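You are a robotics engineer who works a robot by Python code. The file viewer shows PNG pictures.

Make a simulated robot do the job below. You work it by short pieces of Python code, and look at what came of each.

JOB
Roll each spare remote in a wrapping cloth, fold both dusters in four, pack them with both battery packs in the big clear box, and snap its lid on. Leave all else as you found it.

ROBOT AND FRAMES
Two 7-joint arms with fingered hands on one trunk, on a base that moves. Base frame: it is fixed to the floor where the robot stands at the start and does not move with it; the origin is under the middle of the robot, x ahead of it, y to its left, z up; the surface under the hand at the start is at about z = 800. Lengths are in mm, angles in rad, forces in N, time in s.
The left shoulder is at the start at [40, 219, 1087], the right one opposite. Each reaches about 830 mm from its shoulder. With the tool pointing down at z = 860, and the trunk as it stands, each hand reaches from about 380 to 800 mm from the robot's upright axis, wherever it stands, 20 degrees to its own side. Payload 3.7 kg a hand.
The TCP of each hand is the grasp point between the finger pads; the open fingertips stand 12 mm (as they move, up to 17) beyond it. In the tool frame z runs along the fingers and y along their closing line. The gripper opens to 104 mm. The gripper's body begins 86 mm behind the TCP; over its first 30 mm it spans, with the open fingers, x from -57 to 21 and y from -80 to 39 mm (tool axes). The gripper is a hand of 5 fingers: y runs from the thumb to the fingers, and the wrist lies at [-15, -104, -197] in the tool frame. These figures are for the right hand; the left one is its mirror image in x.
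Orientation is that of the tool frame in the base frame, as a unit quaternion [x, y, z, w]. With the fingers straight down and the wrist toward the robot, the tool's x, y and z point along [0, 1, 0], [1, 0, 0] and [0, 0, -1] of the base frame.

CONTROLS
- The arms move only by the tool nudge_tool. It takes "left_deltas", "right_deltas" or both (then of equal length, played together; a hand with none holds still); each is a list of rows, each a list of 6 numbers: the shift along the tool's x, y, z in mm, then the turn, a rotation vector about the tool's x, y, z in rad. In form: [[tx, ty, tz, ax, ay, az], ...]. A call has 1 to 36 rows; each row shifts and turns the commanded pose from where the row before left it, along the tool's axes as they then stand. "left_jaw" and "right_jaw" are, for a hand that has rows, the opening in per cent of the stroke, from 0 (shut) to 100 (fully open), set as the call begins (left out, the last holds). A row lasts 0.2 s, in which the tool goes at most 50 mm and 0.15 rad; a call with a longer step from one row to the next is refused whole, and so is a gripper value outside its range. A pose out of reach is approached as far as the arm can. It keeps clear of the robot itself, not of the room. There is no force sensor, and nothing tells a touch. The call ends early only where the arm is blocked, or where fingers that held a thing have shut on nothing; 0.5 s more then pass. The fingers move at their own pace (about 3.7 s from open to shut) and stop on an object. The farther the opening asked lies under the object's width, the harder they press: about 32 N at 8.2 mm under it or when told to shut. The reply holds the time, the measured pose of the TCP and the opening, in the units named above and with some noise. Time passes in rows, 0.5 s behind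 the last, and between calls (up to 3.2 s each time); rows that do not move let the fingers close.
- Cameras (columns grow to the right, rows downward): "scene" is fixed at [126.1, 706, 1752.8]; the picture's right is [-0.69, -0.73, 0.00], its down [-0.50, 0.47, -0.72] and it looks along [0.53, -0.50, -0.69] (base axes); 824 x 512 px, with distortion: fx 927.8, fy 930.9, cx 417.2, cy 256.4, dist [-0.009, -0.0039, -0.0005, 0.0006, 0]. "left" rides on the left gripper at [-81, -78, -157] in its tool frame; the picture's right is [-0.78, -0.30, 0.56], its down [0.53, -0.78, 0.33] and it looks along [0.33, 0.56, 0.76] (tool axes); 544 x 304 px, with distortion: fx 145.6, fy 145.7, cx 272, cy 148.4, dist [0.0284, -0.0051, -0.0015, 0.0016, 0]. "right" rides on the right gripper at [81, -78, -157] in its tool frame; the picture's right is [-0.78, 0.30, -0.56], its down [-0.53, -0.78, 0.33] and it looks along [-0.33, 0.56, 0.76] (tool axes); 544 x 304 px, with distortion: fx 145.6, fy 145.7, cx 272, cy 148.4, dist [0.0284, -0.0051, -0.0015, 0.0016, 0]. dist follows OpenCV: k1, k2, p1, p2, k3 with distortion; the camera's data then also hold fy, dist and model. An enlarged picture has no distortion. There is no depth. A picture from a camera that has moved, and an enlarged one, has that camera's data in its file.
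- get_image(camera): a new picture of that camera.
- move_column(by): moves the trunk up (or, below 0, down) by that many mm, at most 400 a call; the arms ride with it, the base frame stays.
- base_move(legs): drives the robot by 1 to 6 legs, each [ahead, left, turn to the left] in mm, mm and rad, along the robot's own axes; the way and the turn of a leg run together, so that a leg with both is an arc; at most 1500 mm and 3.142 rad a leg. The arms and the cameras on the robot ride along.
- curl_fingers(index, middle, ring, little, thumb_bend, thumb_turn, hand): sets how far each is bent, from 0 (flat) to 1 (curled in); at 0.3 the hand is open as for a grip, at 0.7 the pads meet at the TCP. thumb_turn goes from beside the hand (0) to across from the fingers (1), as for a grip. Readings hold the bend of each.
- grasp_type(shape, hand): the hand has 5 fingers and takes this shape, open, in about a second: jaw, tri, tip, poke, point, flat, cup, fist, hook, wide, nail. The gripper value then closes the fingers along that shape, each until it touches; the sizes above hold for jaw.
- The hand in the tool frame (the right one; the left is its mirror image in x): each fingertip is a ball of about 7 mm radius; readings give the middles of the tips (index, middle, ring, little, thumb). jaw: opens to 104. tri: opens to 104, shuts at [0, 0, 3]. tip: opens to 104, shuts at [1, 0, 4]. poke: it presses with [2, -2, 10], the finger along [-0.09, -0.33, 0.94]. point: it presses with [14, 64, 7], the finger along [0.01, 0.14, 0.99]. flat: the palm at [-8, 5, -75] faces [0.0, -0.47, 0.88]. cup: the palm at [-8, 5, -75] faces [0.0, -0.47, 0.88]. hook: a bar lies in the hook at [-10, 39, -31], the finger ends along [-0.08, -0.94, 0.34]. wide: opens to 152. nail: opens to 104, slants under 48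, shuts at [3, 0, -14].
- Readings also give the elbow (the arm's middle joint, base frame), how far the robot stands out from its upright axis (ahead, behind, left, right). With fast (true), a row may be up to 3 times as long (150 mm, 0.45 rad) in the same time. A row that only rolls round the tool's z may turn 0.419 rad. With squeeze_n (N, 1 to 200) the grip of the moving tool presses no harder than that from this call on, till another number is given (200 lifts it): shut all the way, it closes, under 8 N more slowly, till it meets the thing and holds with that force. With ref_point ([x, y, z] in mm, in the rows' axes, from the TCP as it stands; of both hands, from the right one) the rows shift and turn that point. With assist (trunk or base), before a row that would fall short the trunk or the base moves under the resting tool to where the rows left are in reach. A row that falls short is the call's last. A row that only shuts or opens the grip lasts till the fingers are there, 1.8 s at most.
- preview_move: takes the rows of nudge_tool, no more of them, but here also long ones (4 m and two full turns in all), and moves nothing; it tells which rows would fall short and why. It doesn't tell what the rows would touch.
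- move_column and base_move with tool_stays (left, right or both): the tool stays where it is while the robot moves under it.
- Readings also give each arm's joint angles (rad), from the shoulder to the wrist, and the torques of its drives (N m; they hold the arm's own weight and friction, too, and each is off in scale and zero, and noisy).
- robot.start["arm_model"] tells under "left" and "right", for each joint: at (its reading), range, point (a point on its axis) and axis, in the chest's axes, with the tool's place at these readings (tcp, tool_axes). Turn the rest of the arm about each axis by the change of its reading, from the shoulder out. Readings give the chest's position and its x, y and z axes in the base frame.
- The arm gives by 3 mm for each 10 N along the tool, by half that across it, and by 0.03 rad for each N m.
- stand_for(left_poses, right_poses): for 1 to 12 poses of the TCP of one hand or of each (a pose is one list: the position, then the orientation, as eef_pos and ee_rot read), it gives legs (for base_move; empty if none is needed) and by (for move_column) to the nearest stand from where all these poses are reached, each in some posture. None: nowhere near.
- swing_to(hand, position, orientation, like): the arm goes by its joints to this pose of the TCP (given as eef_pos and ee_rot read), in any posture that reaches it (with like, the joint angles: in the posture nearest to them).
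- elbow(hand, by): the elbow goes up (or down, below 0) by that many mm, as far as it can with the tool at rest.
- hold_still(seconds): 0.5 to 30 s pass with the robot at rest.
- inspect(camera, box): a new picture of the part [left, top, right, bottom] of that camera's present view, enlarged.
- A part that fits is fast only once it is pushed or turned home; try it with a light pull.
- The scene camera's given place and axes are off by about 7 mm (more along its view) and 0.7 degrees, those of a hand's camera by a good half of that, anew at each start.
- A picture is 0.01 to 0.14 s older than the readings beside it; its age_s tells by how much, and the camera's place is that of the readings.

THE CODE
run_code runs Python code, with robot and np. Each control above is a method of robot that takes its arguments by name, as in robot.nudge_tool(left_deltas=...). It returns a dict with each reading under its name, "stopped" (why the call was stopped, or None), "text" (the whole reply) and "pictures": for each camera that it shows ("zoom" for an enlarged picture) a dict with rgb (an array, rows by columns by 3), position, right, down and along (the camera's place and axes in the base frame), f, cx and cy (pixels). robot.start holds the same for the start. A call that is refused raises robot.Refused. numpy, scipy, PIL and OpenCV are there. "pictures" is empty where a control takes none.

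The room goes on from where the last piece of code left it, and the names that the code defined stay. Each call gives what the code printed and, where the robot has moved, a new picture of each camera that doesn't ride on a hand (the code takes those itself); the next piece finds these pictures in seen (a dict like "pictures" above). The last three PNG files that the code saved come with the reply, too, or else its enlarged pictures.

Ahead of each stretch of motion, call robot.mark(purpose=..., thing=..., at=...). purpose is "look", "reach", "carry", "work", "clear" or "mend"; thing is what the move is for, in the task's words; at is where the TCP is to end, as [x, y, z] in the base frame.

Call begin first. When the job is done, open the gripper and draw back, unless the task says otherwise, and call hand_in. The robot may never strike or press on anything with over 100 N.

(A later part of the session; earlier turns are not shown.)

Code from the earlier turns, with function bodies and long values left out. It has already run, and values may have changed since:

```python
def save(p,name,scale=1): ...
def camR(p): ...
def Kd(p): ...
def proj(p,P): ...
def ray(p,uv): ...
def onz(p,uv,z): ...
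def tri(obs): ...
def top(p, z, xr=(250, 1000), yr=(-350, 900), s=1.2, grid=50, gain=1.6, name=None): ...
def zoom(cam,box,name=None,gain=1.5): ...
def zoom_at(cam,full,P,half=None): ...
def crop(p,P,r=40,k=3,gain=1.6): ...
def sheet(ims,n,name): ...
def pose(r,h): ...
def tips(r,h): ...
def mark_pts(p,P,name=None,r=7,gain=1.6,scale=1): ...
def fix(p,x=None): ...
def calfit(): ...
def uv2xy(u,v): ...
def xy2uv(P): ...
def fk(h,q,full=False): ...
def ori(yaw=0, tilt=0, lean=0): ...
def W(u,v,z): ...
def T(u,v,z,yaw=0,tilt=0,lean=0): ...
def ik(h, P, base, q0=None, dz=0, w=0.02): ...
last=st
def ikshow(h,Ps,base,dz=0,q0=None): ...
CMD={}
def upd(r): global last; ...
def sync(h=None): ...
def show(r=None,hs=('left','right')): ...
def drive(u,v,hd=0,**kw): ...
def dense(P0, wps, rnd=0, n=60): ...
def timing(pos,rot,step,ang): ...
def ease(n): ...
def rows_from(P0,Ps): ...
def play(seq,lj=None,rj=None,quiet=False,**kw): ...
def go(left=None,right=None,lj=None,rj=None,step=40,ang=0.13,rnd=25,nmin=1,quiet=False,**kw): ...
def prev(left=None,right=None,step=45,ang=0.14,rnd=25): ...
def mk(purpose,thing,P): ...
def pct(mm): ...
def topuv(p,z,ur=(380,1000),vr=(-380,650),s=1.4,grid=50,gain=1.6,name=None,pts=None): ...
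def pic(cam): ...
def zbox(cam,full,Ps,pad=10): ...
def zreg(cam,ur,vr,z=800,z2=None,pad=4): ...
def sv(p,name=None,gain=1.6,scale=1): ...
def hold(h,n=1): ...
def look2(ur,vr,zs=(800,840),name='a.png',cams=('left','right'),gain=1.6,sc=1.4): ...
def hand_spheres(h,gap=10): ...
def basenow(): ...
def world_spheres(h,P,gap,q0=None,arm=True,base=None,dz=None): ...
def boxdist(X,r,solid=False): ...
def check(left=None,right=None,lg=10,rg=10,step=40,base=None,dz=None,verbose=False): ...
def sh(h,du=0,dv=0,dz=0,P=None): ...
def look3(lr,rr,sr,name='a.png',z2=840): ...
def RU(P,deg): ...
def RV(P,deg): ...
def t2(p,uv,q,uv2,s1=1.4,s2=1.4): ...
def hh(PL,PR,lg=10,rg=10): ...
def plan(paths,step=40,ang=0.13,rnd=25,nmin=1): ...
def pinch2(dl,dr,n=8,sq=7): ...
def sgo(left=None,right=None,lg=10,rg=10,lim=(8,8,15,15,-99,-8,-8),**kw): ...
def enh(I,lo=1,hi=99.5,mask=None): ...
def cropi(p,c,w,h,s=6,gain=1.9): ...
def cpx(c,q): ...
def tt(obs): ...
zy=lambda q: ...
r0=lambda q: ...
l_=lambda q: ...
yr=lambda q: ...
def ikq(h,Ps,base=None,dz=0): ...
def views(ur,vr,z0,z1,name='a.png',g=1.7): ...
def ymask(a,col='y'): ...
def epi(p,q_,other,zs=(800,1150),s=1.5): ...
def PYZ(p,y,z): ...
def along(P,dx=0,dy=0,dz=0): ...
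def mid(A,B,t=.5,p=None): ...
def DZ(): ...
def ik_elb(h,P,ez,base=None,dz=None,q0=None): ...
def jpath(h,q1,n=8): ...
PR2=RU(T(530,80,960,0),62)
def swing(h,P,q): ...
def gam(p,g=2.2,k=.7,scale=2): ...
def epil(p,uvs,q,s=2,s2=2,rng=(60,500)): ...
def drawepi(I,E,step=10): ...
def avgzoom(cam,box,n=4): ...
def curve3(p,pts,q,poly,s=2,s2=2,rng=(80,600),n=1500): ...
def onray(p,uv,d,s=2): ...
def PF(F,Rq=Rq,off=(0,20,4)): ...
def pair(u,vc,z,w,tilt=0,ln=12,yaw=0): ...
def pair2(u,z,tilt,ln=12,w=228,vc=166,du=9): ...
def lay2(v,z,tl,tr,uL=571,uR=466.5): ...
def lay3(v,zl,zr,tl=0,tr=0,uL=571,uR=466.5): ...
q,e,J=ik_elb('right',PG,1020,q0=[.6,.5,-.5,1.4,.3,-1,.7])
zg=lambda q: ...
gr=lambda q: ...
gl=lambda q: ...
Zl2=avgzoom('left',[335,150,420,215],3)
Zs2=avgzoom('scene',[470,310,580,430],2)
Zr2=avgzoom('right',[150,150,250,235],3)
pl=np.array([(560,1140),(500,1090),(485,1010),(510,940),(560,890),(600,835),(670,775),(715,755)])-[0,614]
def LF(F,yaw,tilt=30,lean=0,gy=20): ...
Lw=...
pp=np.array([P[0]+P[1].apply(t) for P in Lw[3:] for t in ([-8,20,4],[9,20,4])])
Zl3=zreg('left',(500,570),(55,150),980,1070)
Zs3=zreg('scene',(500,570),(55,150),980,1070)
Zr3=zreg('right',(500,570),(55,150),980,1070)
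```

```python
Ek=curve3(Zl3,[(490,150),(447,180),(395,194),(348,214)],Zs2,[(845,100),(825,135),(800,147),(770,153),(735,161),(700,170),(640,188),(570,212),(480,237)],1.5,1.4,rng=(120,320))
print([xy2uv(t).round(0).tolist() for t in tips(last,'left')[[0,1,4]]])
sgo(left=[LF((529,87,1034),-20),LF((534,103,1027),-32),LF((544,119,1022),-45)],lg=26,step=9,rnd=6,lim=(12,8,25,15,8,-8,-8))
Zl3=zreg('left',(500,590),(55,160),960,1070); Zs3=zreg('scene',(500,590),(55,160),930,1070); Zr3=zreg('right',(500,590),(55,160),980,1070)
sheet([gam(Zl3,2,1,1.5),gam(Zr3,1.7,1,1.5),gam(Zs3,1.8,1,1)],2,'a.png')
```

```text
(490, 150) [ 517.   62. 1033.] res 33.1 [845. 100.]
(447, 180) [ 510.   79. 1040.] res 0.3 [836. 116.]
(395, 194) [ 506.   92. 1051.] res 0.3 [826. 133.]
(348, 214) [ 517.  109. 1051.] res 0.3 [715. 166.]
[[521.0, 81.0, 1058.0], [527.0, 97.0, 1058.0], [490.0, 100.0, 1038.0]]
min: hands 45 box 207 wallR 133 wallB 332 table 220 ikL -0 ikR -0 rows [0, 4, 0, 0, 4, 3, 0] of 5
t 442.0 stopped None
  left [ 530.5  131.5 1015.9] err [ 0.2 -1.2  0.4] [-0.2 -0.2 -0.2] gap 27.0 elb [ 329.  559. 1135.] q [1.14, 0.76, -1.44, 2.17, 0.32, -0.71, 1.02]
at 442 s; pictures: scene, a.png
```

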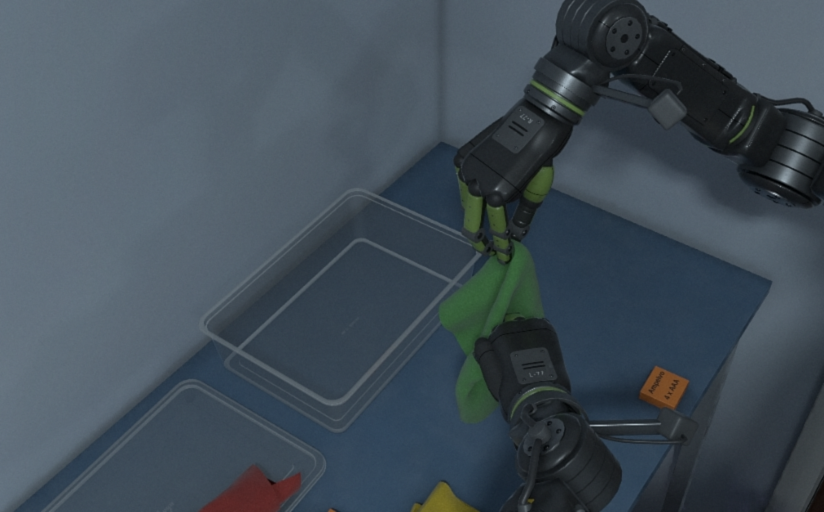

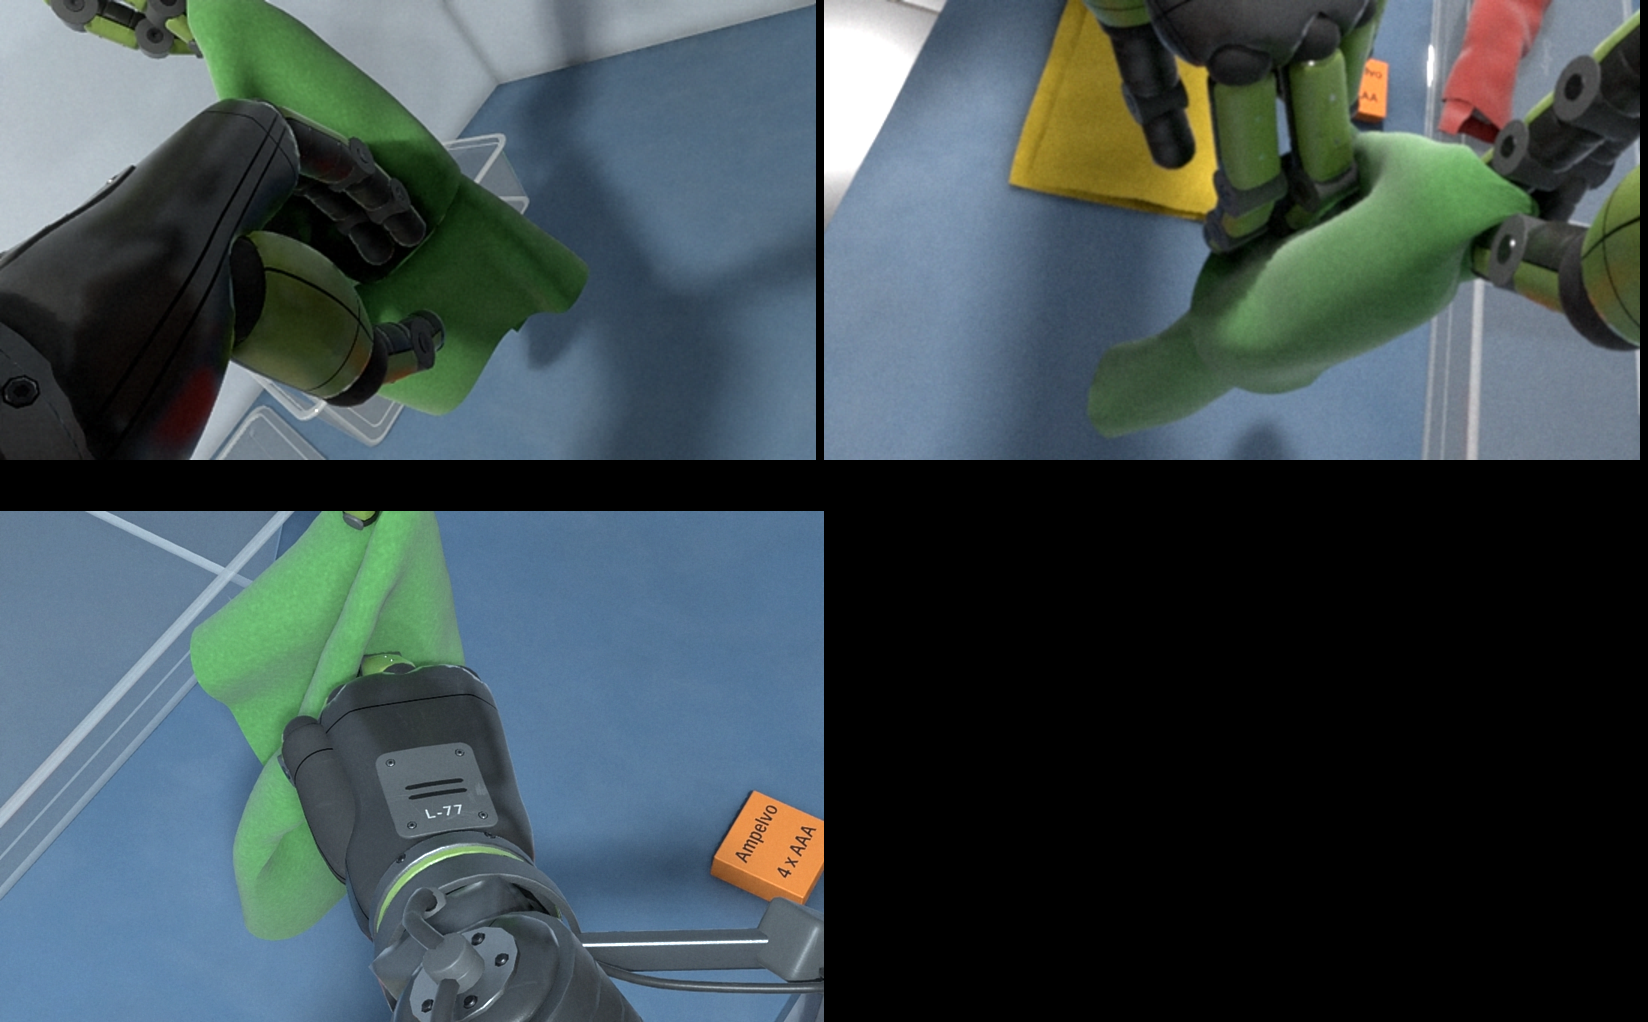

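```python
a=proj(pic('left'),np.array([CMD['left'][0]]))[0]
Zl3=avgzoom('left',[int(a[0]-45),int(a[1]-35),int(a[0]+45),int(a[1]+30)],4)
b=proj(pic('right'),np.array([W(545,115,1020)]))[0]
Zr3=avgzoom('right',[int(b[0]-40),int(b[1]-25),int(b[0]+40),int(b[1]+30)],4)
sheet([gam(Zl3,4,.7,2),gam(Zr3,3,.7,2)],1,'a.png')
```

```text
at 442 s; pictures: a.png
```

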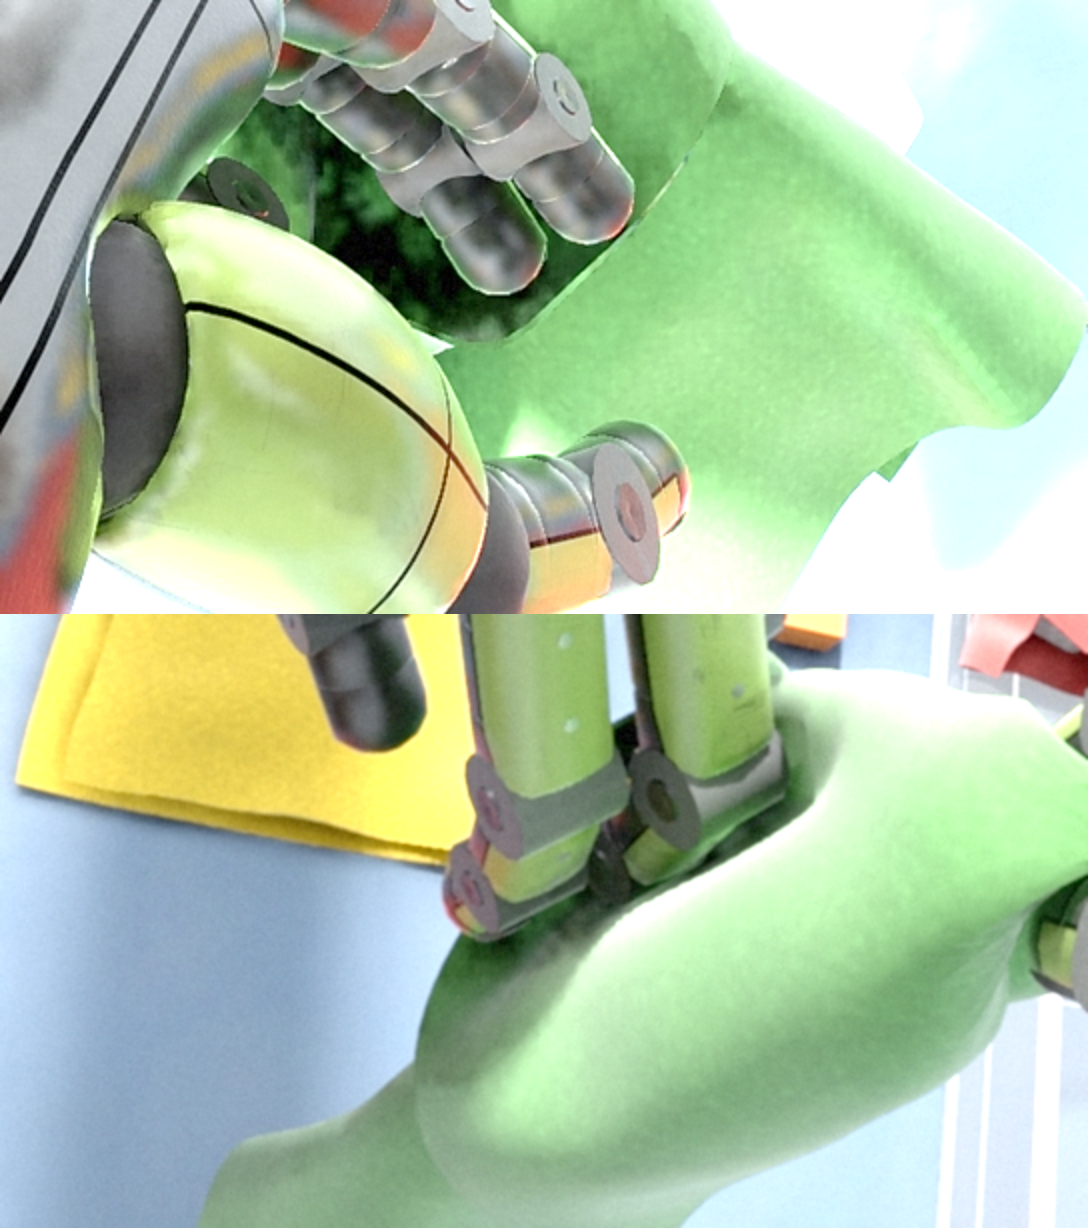

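```python
ikq('right',[T(570,105,1135,105,-5),T(555,105,1135,135,-12),T(545,105,1135,165,-15)],dz=DZ())
Lw=[along(CMD['left'],dy=-25,dz=-25),RU(T(510,240,1020,-20,10),-35),PYZ((555,255,1005),(0.9,-0.35,-0.2),(-0.4,-0.85,-0.35))]
Rw=[T(578,105,1135,80,4),T(562,105,1135,120,-8),T(548,105,1135,155,-14)]
check(left=Lw,right=Rw,lg=26); ikq('left',Lw,dz=DZ()); prev(Lw,Rw)
```

```text
[ 570.  105. 1135.] err 0.0 [1.36, 0.19, -0.77, 1.22, 1.53, -1.84, -0.84] elb [ 419. -136. 1183.] wr [ 607.   25. 1341.]
[ 555.  105. 1135.] err 0.0 [1.46, 0.12, -0.91, 1.12, 1.63, -2.01, -1.28] elb [ 425. -110. 1212.] wr [ 609.   72. 1350.]
[ 545.  105. 1135.] err 0.0 [1.63, 0.13, -1.23, 1.11, 1.86, -2.01, -1.75] elb [ 425. -111. 1258.] wr [ 597.  107. 1353.]
min: hands 61 box 158 wallR 136 wallB 311 table 172 ikL -0 ikR -0 rows [0, 14, 0, 8, 14, 9, 2] of 15
[ 506.  157. 1025.] err 0.0 [1.14, 0.89, -1.44, 2.27, 0.33, -0.7, 1.02] elb [ 304.  584. 1147.] wr [ 383.  301. 1143.]
[ 510.  240. 1020.] err 0.0 [0.97, 1.18, -1.3, 2.25, 0.49, -0.48, 1.45] elb [ 226.  635. 1160.] wr [ 386.  391. 1129.]
[ 555.  255. 1005.] err 0.0 [1.63, 0.89, -2.18, 1.52, 0.13, 0.65, 2.69] elb [ 320.  587. 1236.] wr [ 537.  465. 1081.]
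14 rows: every row is in reach
left fingertips at the last pose, as now bent (base frame): [[522.0, 337.0, 1008.0], [520.0, 343.0, 992.0], [506.0, 408.0, 1003.0], [505.0, 418.0, 996.0], [482.0, 348.0, 1009.0]]
right fingertips at the last pose, as now bent (base frame): [[517.0, 192.0, 1130.0], [519.0, 208.0, 1130.0], [515.0, 227.0, 1199.0], [519.0, 238.0, 1205.0], [532.0, 196.0, 1134.0]]
at 442 s; pictures: scene
```

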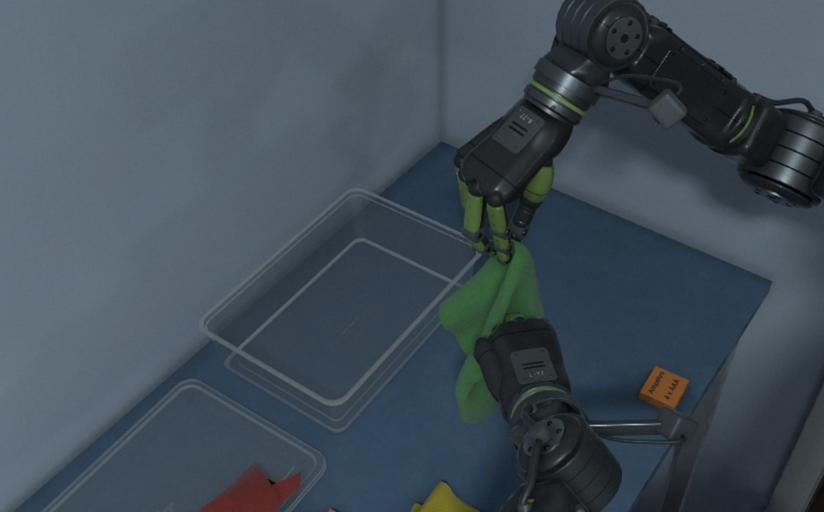

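```python
Lw=[along(CMD['left'],dy=-25,dz=-25),RU(T(530,235,1015,-15,-5),-22),PYZ((555,255,1000),(0.9,-0.35,-0.2),(-0.4,-0.85,-0.35))]
ikq('left',[mid(Lw[0],Lw[1]),Lw[1],mid(Lw[1],Lw[2],.33),mid(Lw[1],Lw[2],.66),Lw[2]],dz=DZ())
mk('work','green duster',Rw[-1])
sgo(left=Lw,right=Rw,lg=26,step=26,ang=.12,lim=(12,8,25,15,8,-8,-8))
Zl=zreg('left',(470,640),(10,200),880,1140); Zs=zreg('scene',(470,640),(10,200),880,1140); Zr=zreg('right',(470,640),(10,200),880,1140)
sheet([gam(Zl,2.1,.9,2),gam(Zr,1.9,.9,2)],1,'a.png'); gam(Zs,1.9,.9,1.6).save('b.png')
```

```text
[ 518.  196. 1020.] err 0.0 [1.24, 0.94, -1.43, 2.21, 0.71, -0.8, 1.06] elb [ 301.  594. 1171.] wr [ 410.  321. 1171.]
[ 530.  235. 1015.] err 0.0 [1.3, 0.96, -1.4, 2.08, 1.09, -0.92, 1.05] elb [ 300.  598. 1185.] wr [ 450.  346. 1192.]
[ 538.  242. 1010.] err 0.0 [1.19, 1.01, -1.32, 1.92, 1.47, -0.75, 0.79] elb [ 283.  607. 1170.] wr [ 484.  393. 1165.]
[ 546.  248. 1005.] err 0.0 [1.01, 0.98, -1.16, 1.73, 1.9, -0.74, 0.46] elb [ 274.  603. 1139.] wr [ 513.  433. 1126.]
[ 555.  255. 1000.] err 0.0 [0.84, 0.9, -1.0, 1.51, 2.22, -0.86, 0.23] elb [ 272.  588. 1102.] wr [ 537.  465. 1076.]
min: hands 61 box 156 wallR 136 wallB 311 table 167 ikL -0 ikR -0 rows [0, 14, 0, 7, 14, 10, 2] of 15
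t 446.0 stopped None
  left [ 555.   254.4 1000.3] err [ 0.  -0.6  0.3] [ 0.2 -0.4  0.2] gap 27.0 elb [ 277.  597. 1119.] q [0.94, 0.93, -1.15, 1.53, 2.33, -0.8, 0.18]
  right [ 547.4  105.9 1134.6] err [-0.6  0.9 -0.4] [-0.1  0.2  0.1] gap 0.0 elb [ 421. -129. 1290.] q [1.74, 0.21, -1.45, 1.15, 2.07, -1.83, -1.64]
at 447 s; pictures: scene, a.png, b.png
```

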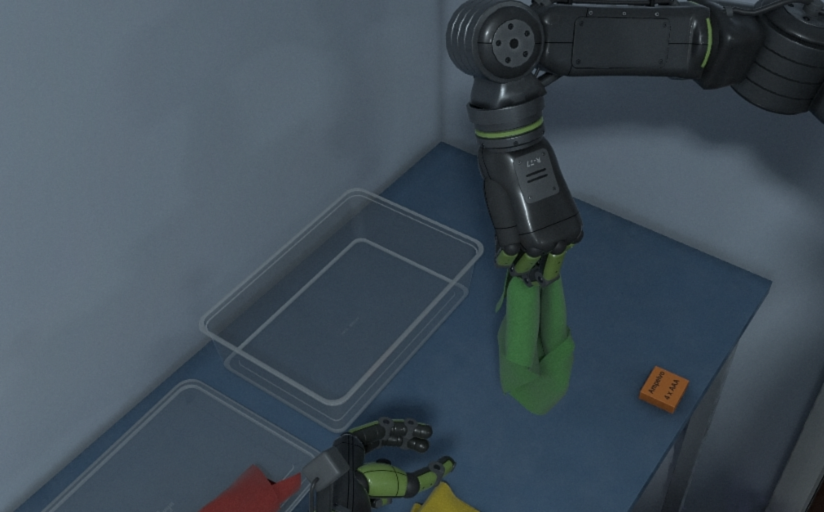

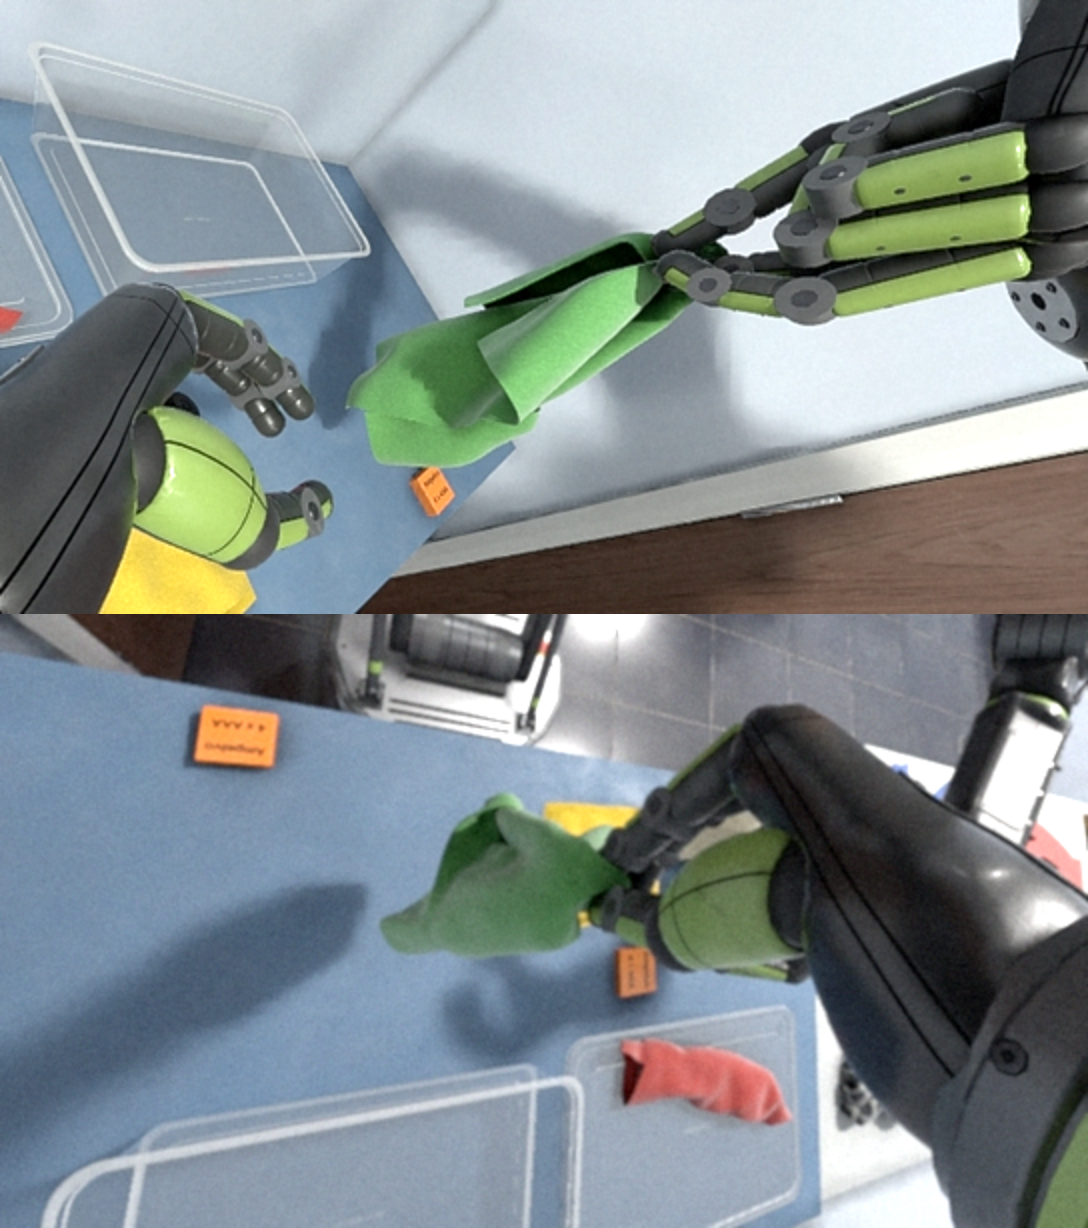

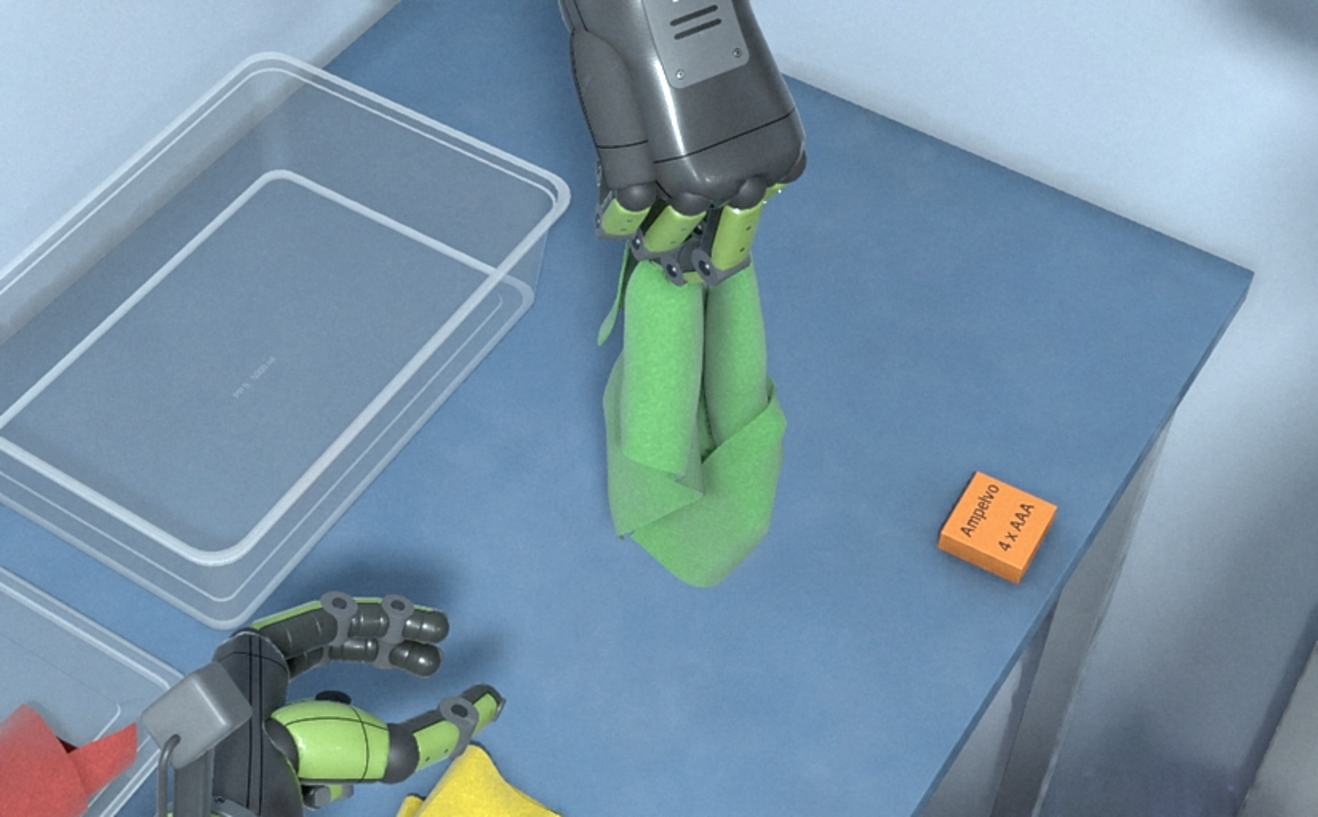

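```python
a=proj(pic('left'),np.array([W(560,130,1060)]))[0]
Zl2=avgzoom('left',[int(a[0]-50),int(a[1]-30),int(a[0]+50),int(a[1]+35)],3); Zs2=avgzoom('scene',[470,255,590,420],2)
gam(Zl2,2.4,.8,2).save('a.png'); gam(Zs2,1.9,.9,1.6).save('b.png')
print('Q',t2(Zl,(465,303),Zs,(600,345),2,1.6),'P',t2(Zl,(478,342),Zs,(622,455),2,1.6),'Pfoot',t2(Zl,(520,422),Zs,(684,476),2,1.6))
```

```text
Q (array([ 587.,   95., 1030.]), np.float64(0.5)) P (array([ 551.,  144., 1039.]), np.float64(9.4)) Pfoot (array([ 514.,  144., 1041.]), np.float64(0.2))
at 447 s; pictures: a.png, b.png
```

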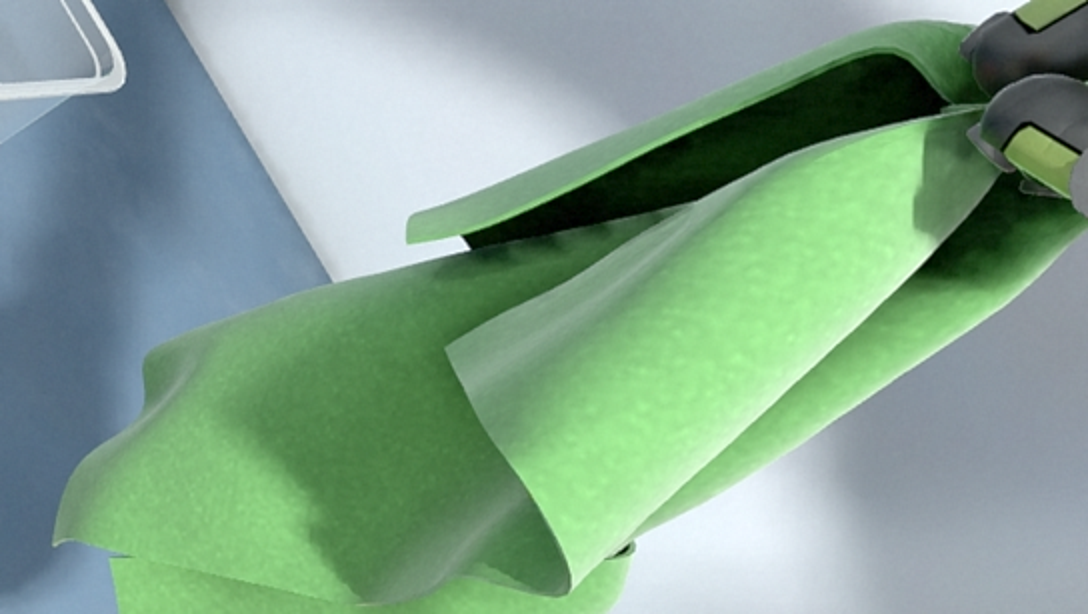

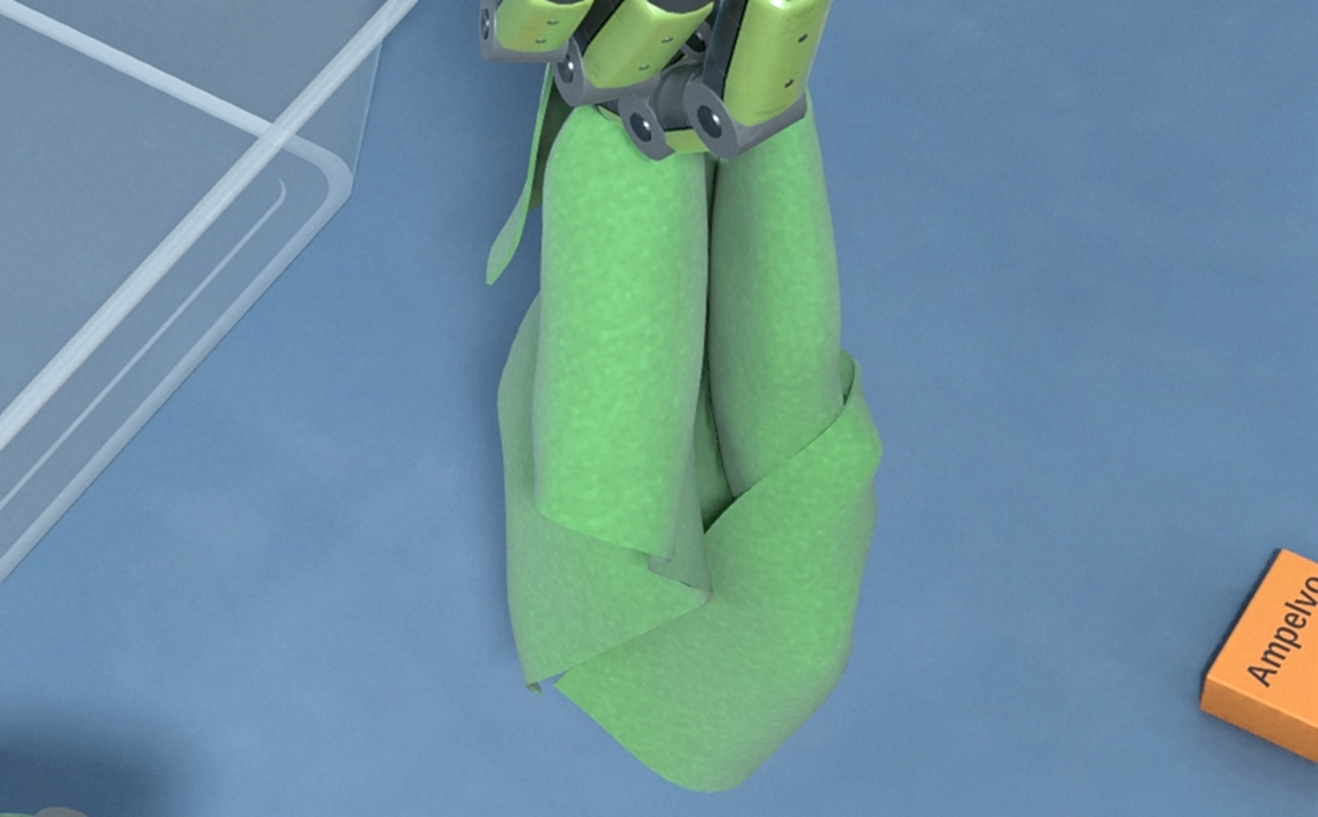

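```python
print('Q',t2(Zl2,(407,244),Zs2,(489,284),2,1.6))
Eq=curve3(Zl2,[(460,235),(520,212),(600,172),(700,120),(800,78)],Zs2,[(489,284),(510,262),(522,232),(530,195),(538,140),(548,80),(556,40)],2,1.6,rng=(150,450))
print('panel');curve3(Zl2,[(145,360),(230,315),(330,283),(470,250),(600,222)],Zs2,[(528,685),(508,590),(505,480),(498,400),(515,340),(540,292),(560,250)],2,1.6,rng=(150,450))
print('bottom corner',t2(Zl2,(55,546),Zs2,(530,688),2,1.6))
print('P',[xy2uv(onz(Zl2,np.array([(445,348)])/2,z)[0]).round(0).tolist() for z in (1010,1020,1030,1040)])
Zr2=zreg('right',(530,620),(30,170),980,1100); mark_pts(Zr2,np.array([W(587,95,1030),W(*Eq[2])]),scale=2,gain=2.2,r=3).save('a.png')
```

```text
Q (array([ 586.,   95., 1029.]), np.float64(1.8))
(460, 235) [ 579.  105. 1042.] res 12.4 [489. 284.]
(520, 212) [ 577.  104. 1054.] res 0.0 [512. 257.]
(600, 172) [ 576.  101. 1068.] res 0.0 [529. 201.]
(700, 120) [ 574.  102. 1086.] res 0.2 [538. 143.]
(800, 78) [ 572.  105. 1103.] res 0.2 [544. 103.]
panel
(145, 360) [599.  62. 938.] res 0.3 [502. 450.]
(230, 315) [596.  71. 971.] res 0.2 [503. 383.]
(330, 283) [ 588.   77. 1001.] res 0.2 [523. 325.]
(470, 250) [ 577.   86. 1035.] res 0.2 [553. 264.]
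(600, 222) [ 568.  105. 1065.] res 11.9 [560. 250.]
bottom corner (array([567.,  98., 909.]), np.float64(1.2))
P [[563.0, 63.0, 1010.0], [562.0, 87.0, 1020.0], [561.0, 111.0, 1030.0], [560.0, 135.0, 1040.0]]
at 447 s; pictures: a.png
```

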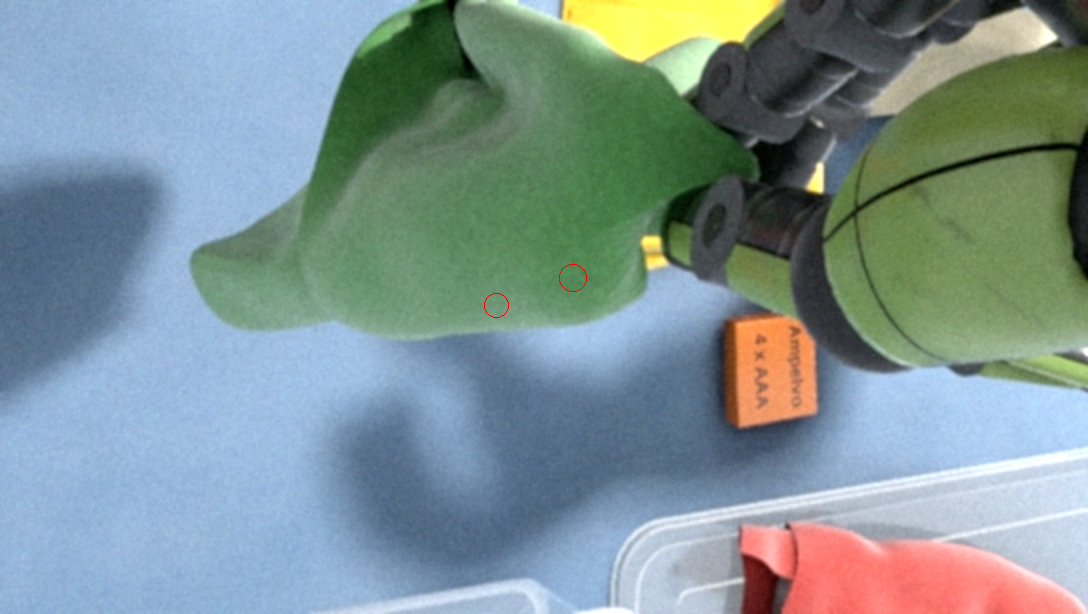

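```python
hz=np.radians(-103); zz=np.array([np.cos(hz),np.sin(hz),0.05]); yy=np.array([-np.sin(hz),np.cos(hz),0.15])
Pc=along(PYZ((587,87,1042),yy,zz),dz=-4,dy=2)
Pm=along(Pc,dz=-32)
ikq('left',[Pm,Pc],dz=DZ())
mk('reach','green duster, corner',Pc)
sgo(left=[along(Pc,dz=-70,dy=6),Pm],lj=pct(20),lg=26,step=24,lim=(12,8,25,15,8,-8,-8))
a=proj(pic('left'),np.array([W(580,100,1050)]))[0]
Zl3=avgzoom('left',[int(a[0]-55),int(a[1]-35),int(a[0]+55),int(a[1]+35)],3); Zs3=avgzoom('scene',[440,255,560,400],2)
tp=np.array([Pc[0]+Pc[1].apply(t) for t in ([-8,17,4],[9,17,4],[0,-17,3])])
sheet([mark_pts(Zl3,tp,scale=2,gain=2.6),mark_pts(Zs3,tp,gain=1.9)],1,'a.png')
```

```text
[ 597.  122. 1040.] err 0.0 [0.62, 0.47, -0.78, 1.4, 2.5, -0.59, -0.23] elb [ 288.  481. 1007.] wr [ 542.  335. 1000.]
[ 590.   90. 1042.] err 0.0 [0.62, 0.43, -0.82, 1.42, 2.47, -0.52, -0.22] elb [ 292.  468. 1004.] wr [ 535.  304. 1002.]
min: hands 83 box 118 wallR 191 wallB 305 table 150 ikL -0 ikR -0 rows [6, 4, 0, 4, 5, 4, 0] of 7
t 449.4 stopped None
  left [ 597.2  120.6 1041.6] err [ 0.2 -1.   1.1] [-0.1 -0.3 -0.2] gap 19.6 elb [ 284.  479. 1001.] q [0.6, 0.45, -0.74, 1.42, 2.42, -0.59, -0.18]
at 449 s; pictures: scene, a.png
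```

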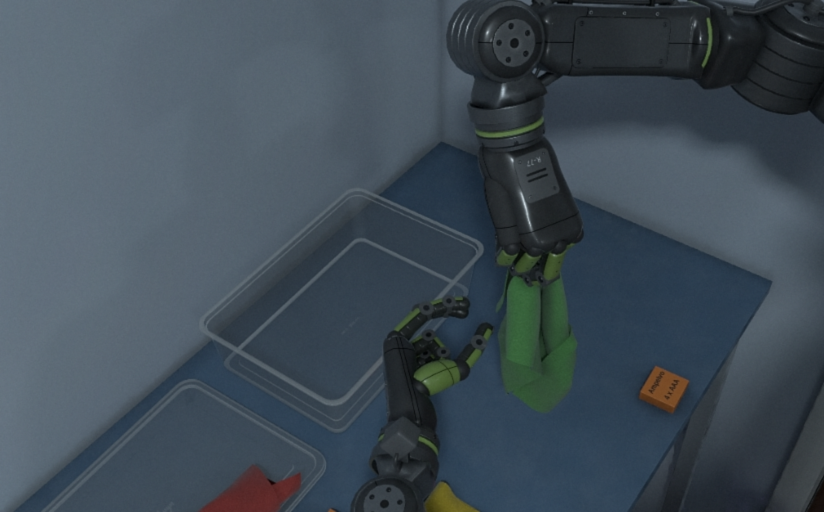

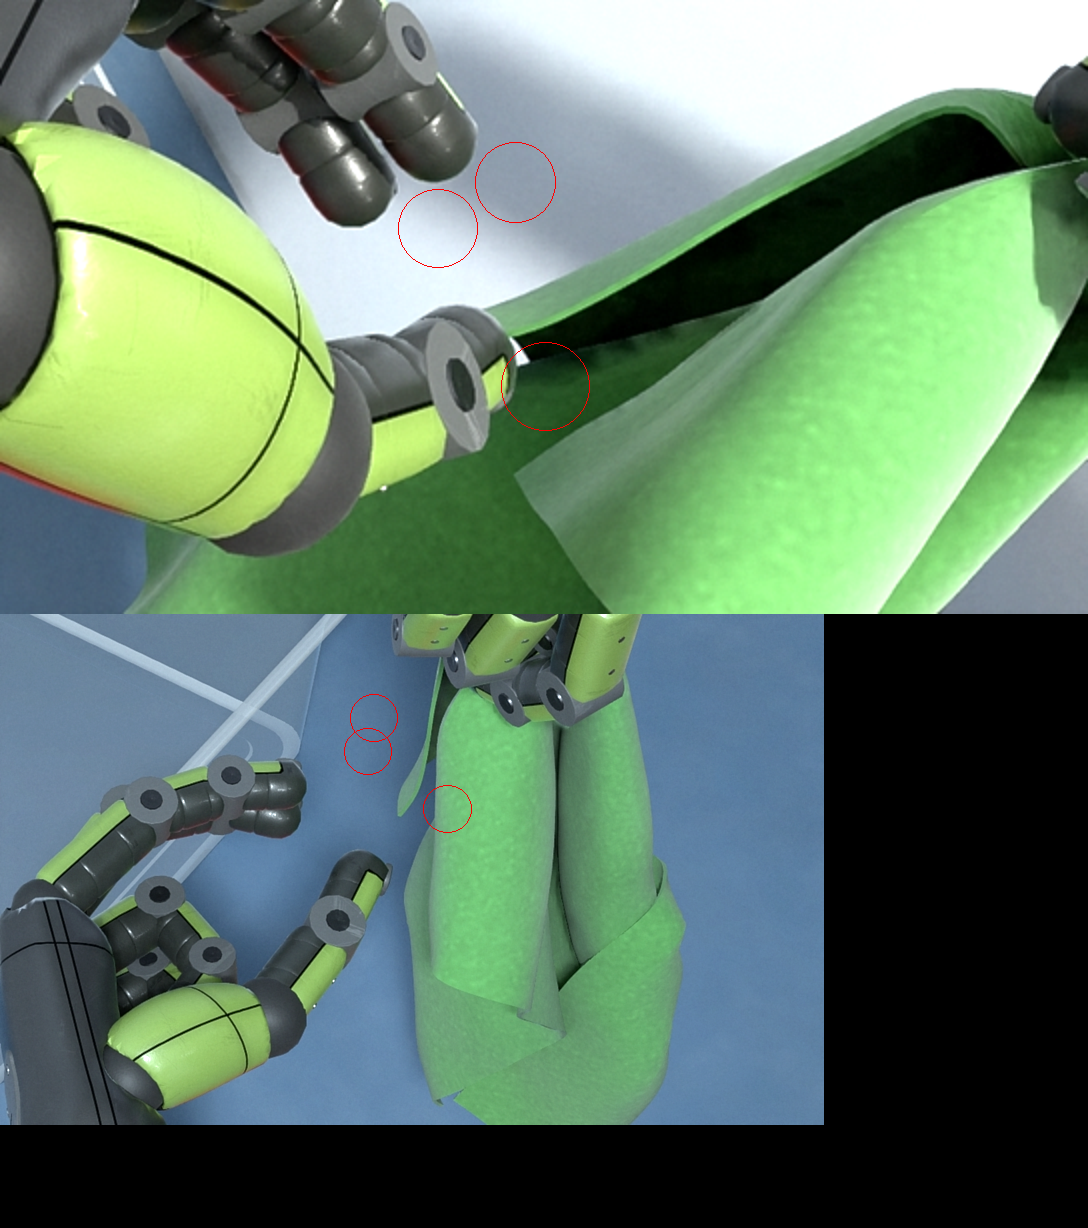

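```python
Pc=along(Pc,dy=-4,dz=3)
sgo(left=[along(Pc,dz=-18,dy=-1),Pc],lg=20,step=10,rnd=5,lim=(12,8,25,15,8,-8,-8))
a=proj(pic('left'),np.array([CMD['left'][0]]))[0]
Zl3=avgzoom('left',[int(a[0]-45),int(a[1]-30),int(a[0]+55),int(a[1]+30)],3); Zs3=avgzoom('scene',[450,255,560,370],2)
sheet([gam(Zl3,2.4,.8,2),gam(Zs3,1.9,.9,1.3)],1,'a.png')
```

```text
min: hands 78 box 133 wallR 191 wallB 321 table 152 ikL -0 ikR -0 rows [0, 0, 0, 0, 0, 0, 0] of 1
t 450.9 stopped None
  left [ 585.2   87.4 1043.1] err [-0.1 -1.   1.4] [ 0.1 -0.3 -0.2] gap 19.6 elb [285. 467. 996.] q [0.59, 0.41, -0.78, 1.46, 2.38, -0.51, -0.16]
at 451 s; pictures: scene, a.png
```

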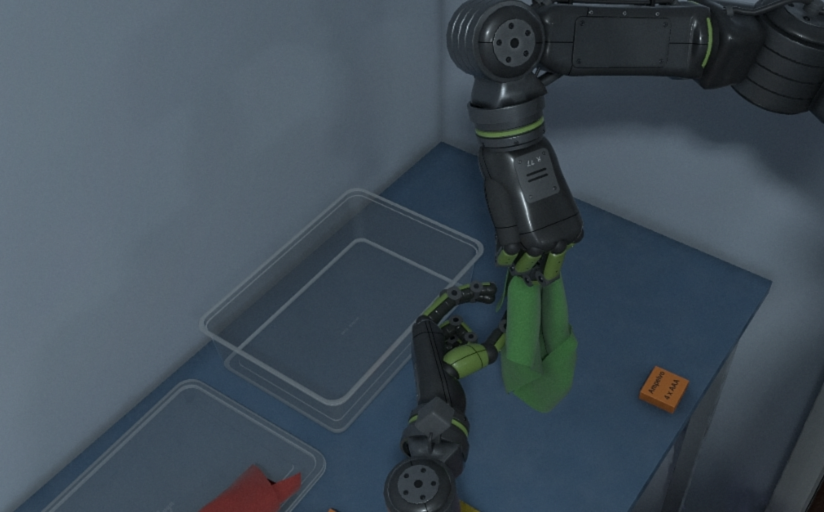

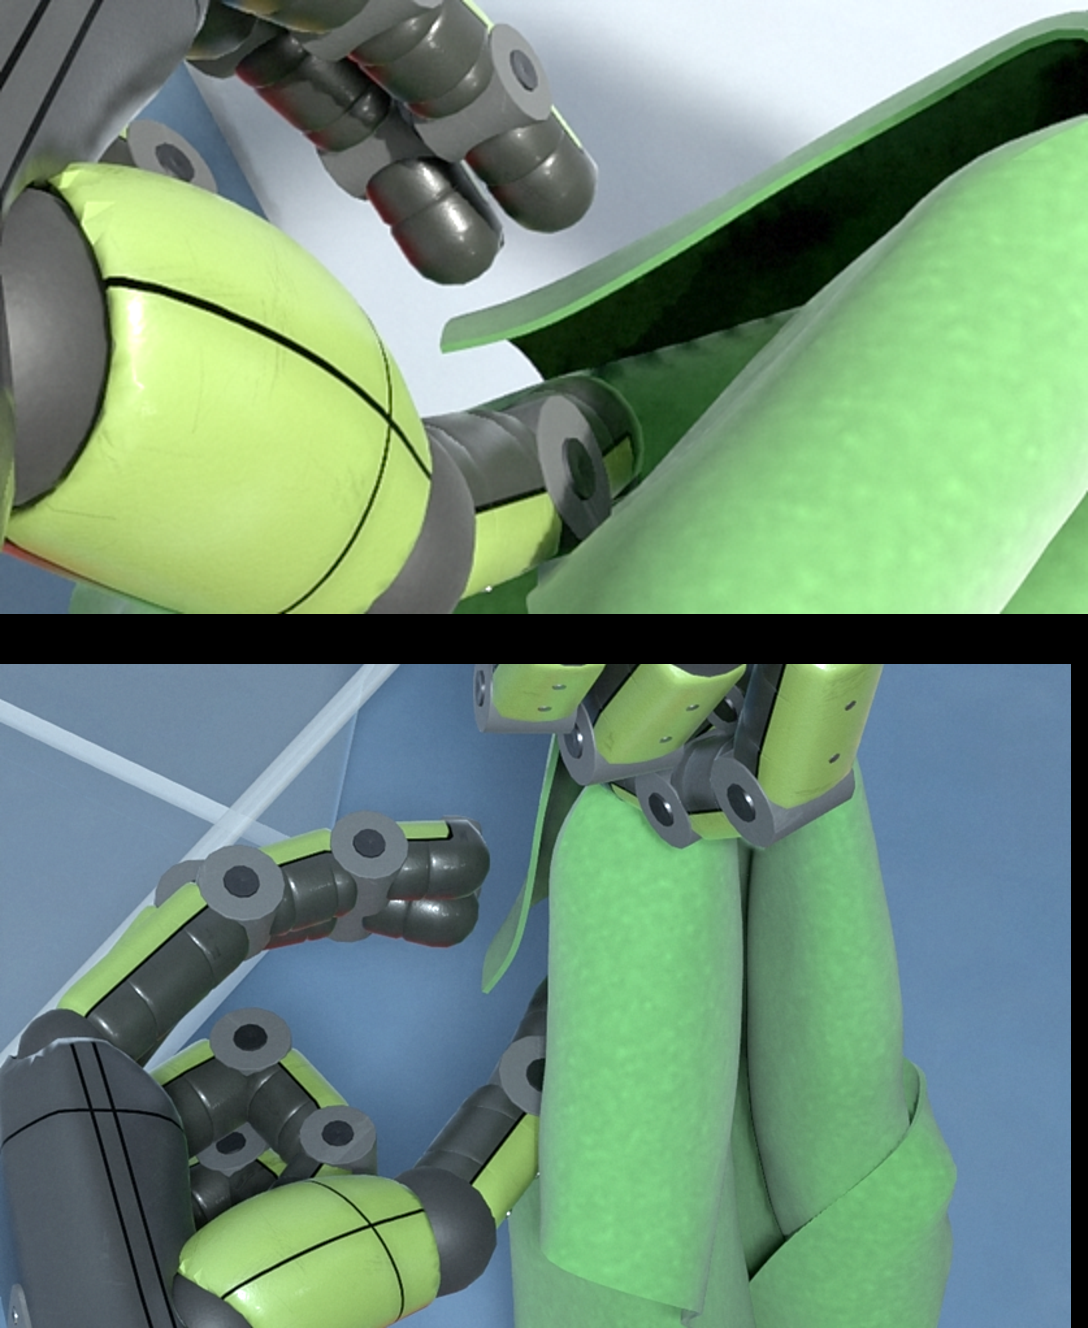

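```python
X,e=tri([(Zl3,np.array((441,350))/2),(Zs3,np.array((486,992-664))/1.3)]); p,Rr=pose(last,'left'); print(xy2uv(X).round(0),Rr.inv().apply(X-p).round(1),e)
d=xy2uv(CMD['left'][1].apply([-1,2,6]))
pinch2(tuple(d),None,n=3,sq=7)
Zl3=avgzoom('left',[int(a[0]-45),int(a[1]-30),int(a[0]+55),int(a[1]+30)],2); Zs3=avgzoom('scene',[450,255,560,370],1)
sheet([gam(Zl3,2.4,.8,1.5),gam(Zs3,1.9,.9,1)],2,'a.png')
```

```text
[ 584.   99. 1037.] [  5.3  -5.  -11. ] [0.7694191435015159, 0.7694191435013761]
t 452.2 stopped None
  left [ 586.4   81.7 1044.8] err [ 0.7 -0.5  1.6] [-0.1 -0.3 -0.2] gap 0.0 elb [289. 463. 996.] q [0.6, 0.39, -0.79, 1.46, 2.37, -0.5, -0.15]
left sep [12.7 12.2] [[-9.8, 4.6, 4.7], [7.9, 4.1, 5.7], [0.3, -8.1, 4.9]]
at 453 s; pictures: scene, a.png
```

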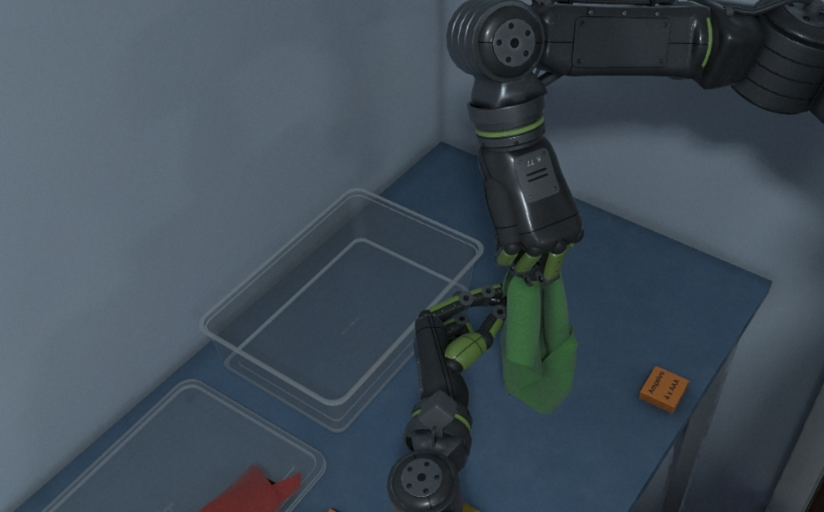

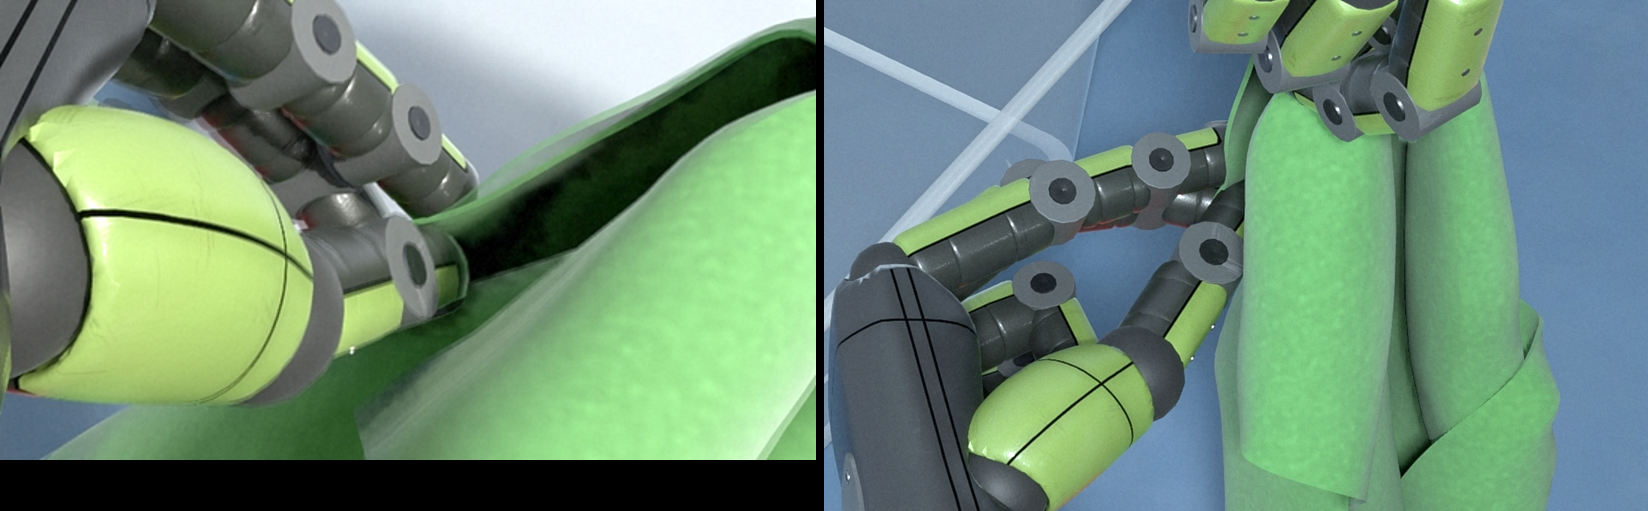

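```python
PL1=RU(T(566,192,1130,-5),-50); PL2=RU(T(545,230,1172,0,5),-15)
Lw=[mid(CMD['left'],PL1,.5,(582,160,1065)),PL1]
print([round(np.linalg.norm(p[0]-CMD['right'][0])) for p in Lw])
mk('work','green duster',PL2)
sgo(left=Lw,step=20,lim=(12,8,25,15,8,-8,-8))
print(np.array(last['left_fingertips'])[[0,1,4]])
Lw=[sh('left',0,4,3),mid(PL1,PL2,.5),PL2]; Rw=[sh('right',0,0,8),T(548,85,1165,140,-10),T(550,55,1165,110,-4)]
play(hold('right',3),rj=pct(26),quiet=True)
sgo(left=Lw,right=Rw,rg=26,step=20,lim=(12,8,25,15,8,-8,-8))
PR2=RU(T(530,70,960,0),62)
q,e,J=ik_elb('right',PR2,985,q0=[0.24,0.65,-0.51,1.98,1.01,-0.65,0.94]); print(e,q.round(2),J[3].round(0)); jpath('right',q)
o=views((450,640),(130,320),830,1170,g=1.9)
```

```text
[95, 89]
min: hands 28 box 140 wallR 191 wallB 321 table 169 ikL -0 ikR -0 rows [7, 0, 0, 0, 0, 4, 0] of 8
t 456.6 stopped None
  left [ 565.9  192.  1131.3] err [-0.1  0.   1.3] [-0.1 -0.1 -0.2] gap 0.0 elb [ 299.  544. 1401.] q [2.36, 0.68, -2.57, 2.05, 2.73, 0.15, 0.35]
[[-9.8  4.6  4.7]
 [ 8.   1.2  3.1]
 [-0.8 -6.5  4.1]]
min: hands 34 box 260 wallR 94 wallB 315 table 341 ikL -21 ikR -0 rows [0, 0, 8, 3, 0, 1, 6] of 9
Traceback (most recent call last):
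  File "code186", line 9, in <module>
    sgo(left=Lw,right=Rw,rg=26,step=20,lim=(12,8,25,15,8,-8,-8))
    ~~~^^^^^^^^^^^^^^^^^^^^^^^^^^^^^^^^^^^^^^^^^^^^^^^^^^^^^^^^^
  File "code97", line 4, in sgo
    if (res<np.array(lim)).any(): raise RuntimeError('clearance too small: %s'%res.round(0))
                                  ^^^^^^^^^^^^^^^^^^^^^^^^^^^^^^^^^^^^^^^^^^^^^^^^^^^^^^^^^^
RuntimeError: clearance too small: [ 34. 260.  94. 315. 341. -21.  -0.]
at 459 s; pictures: scene
```

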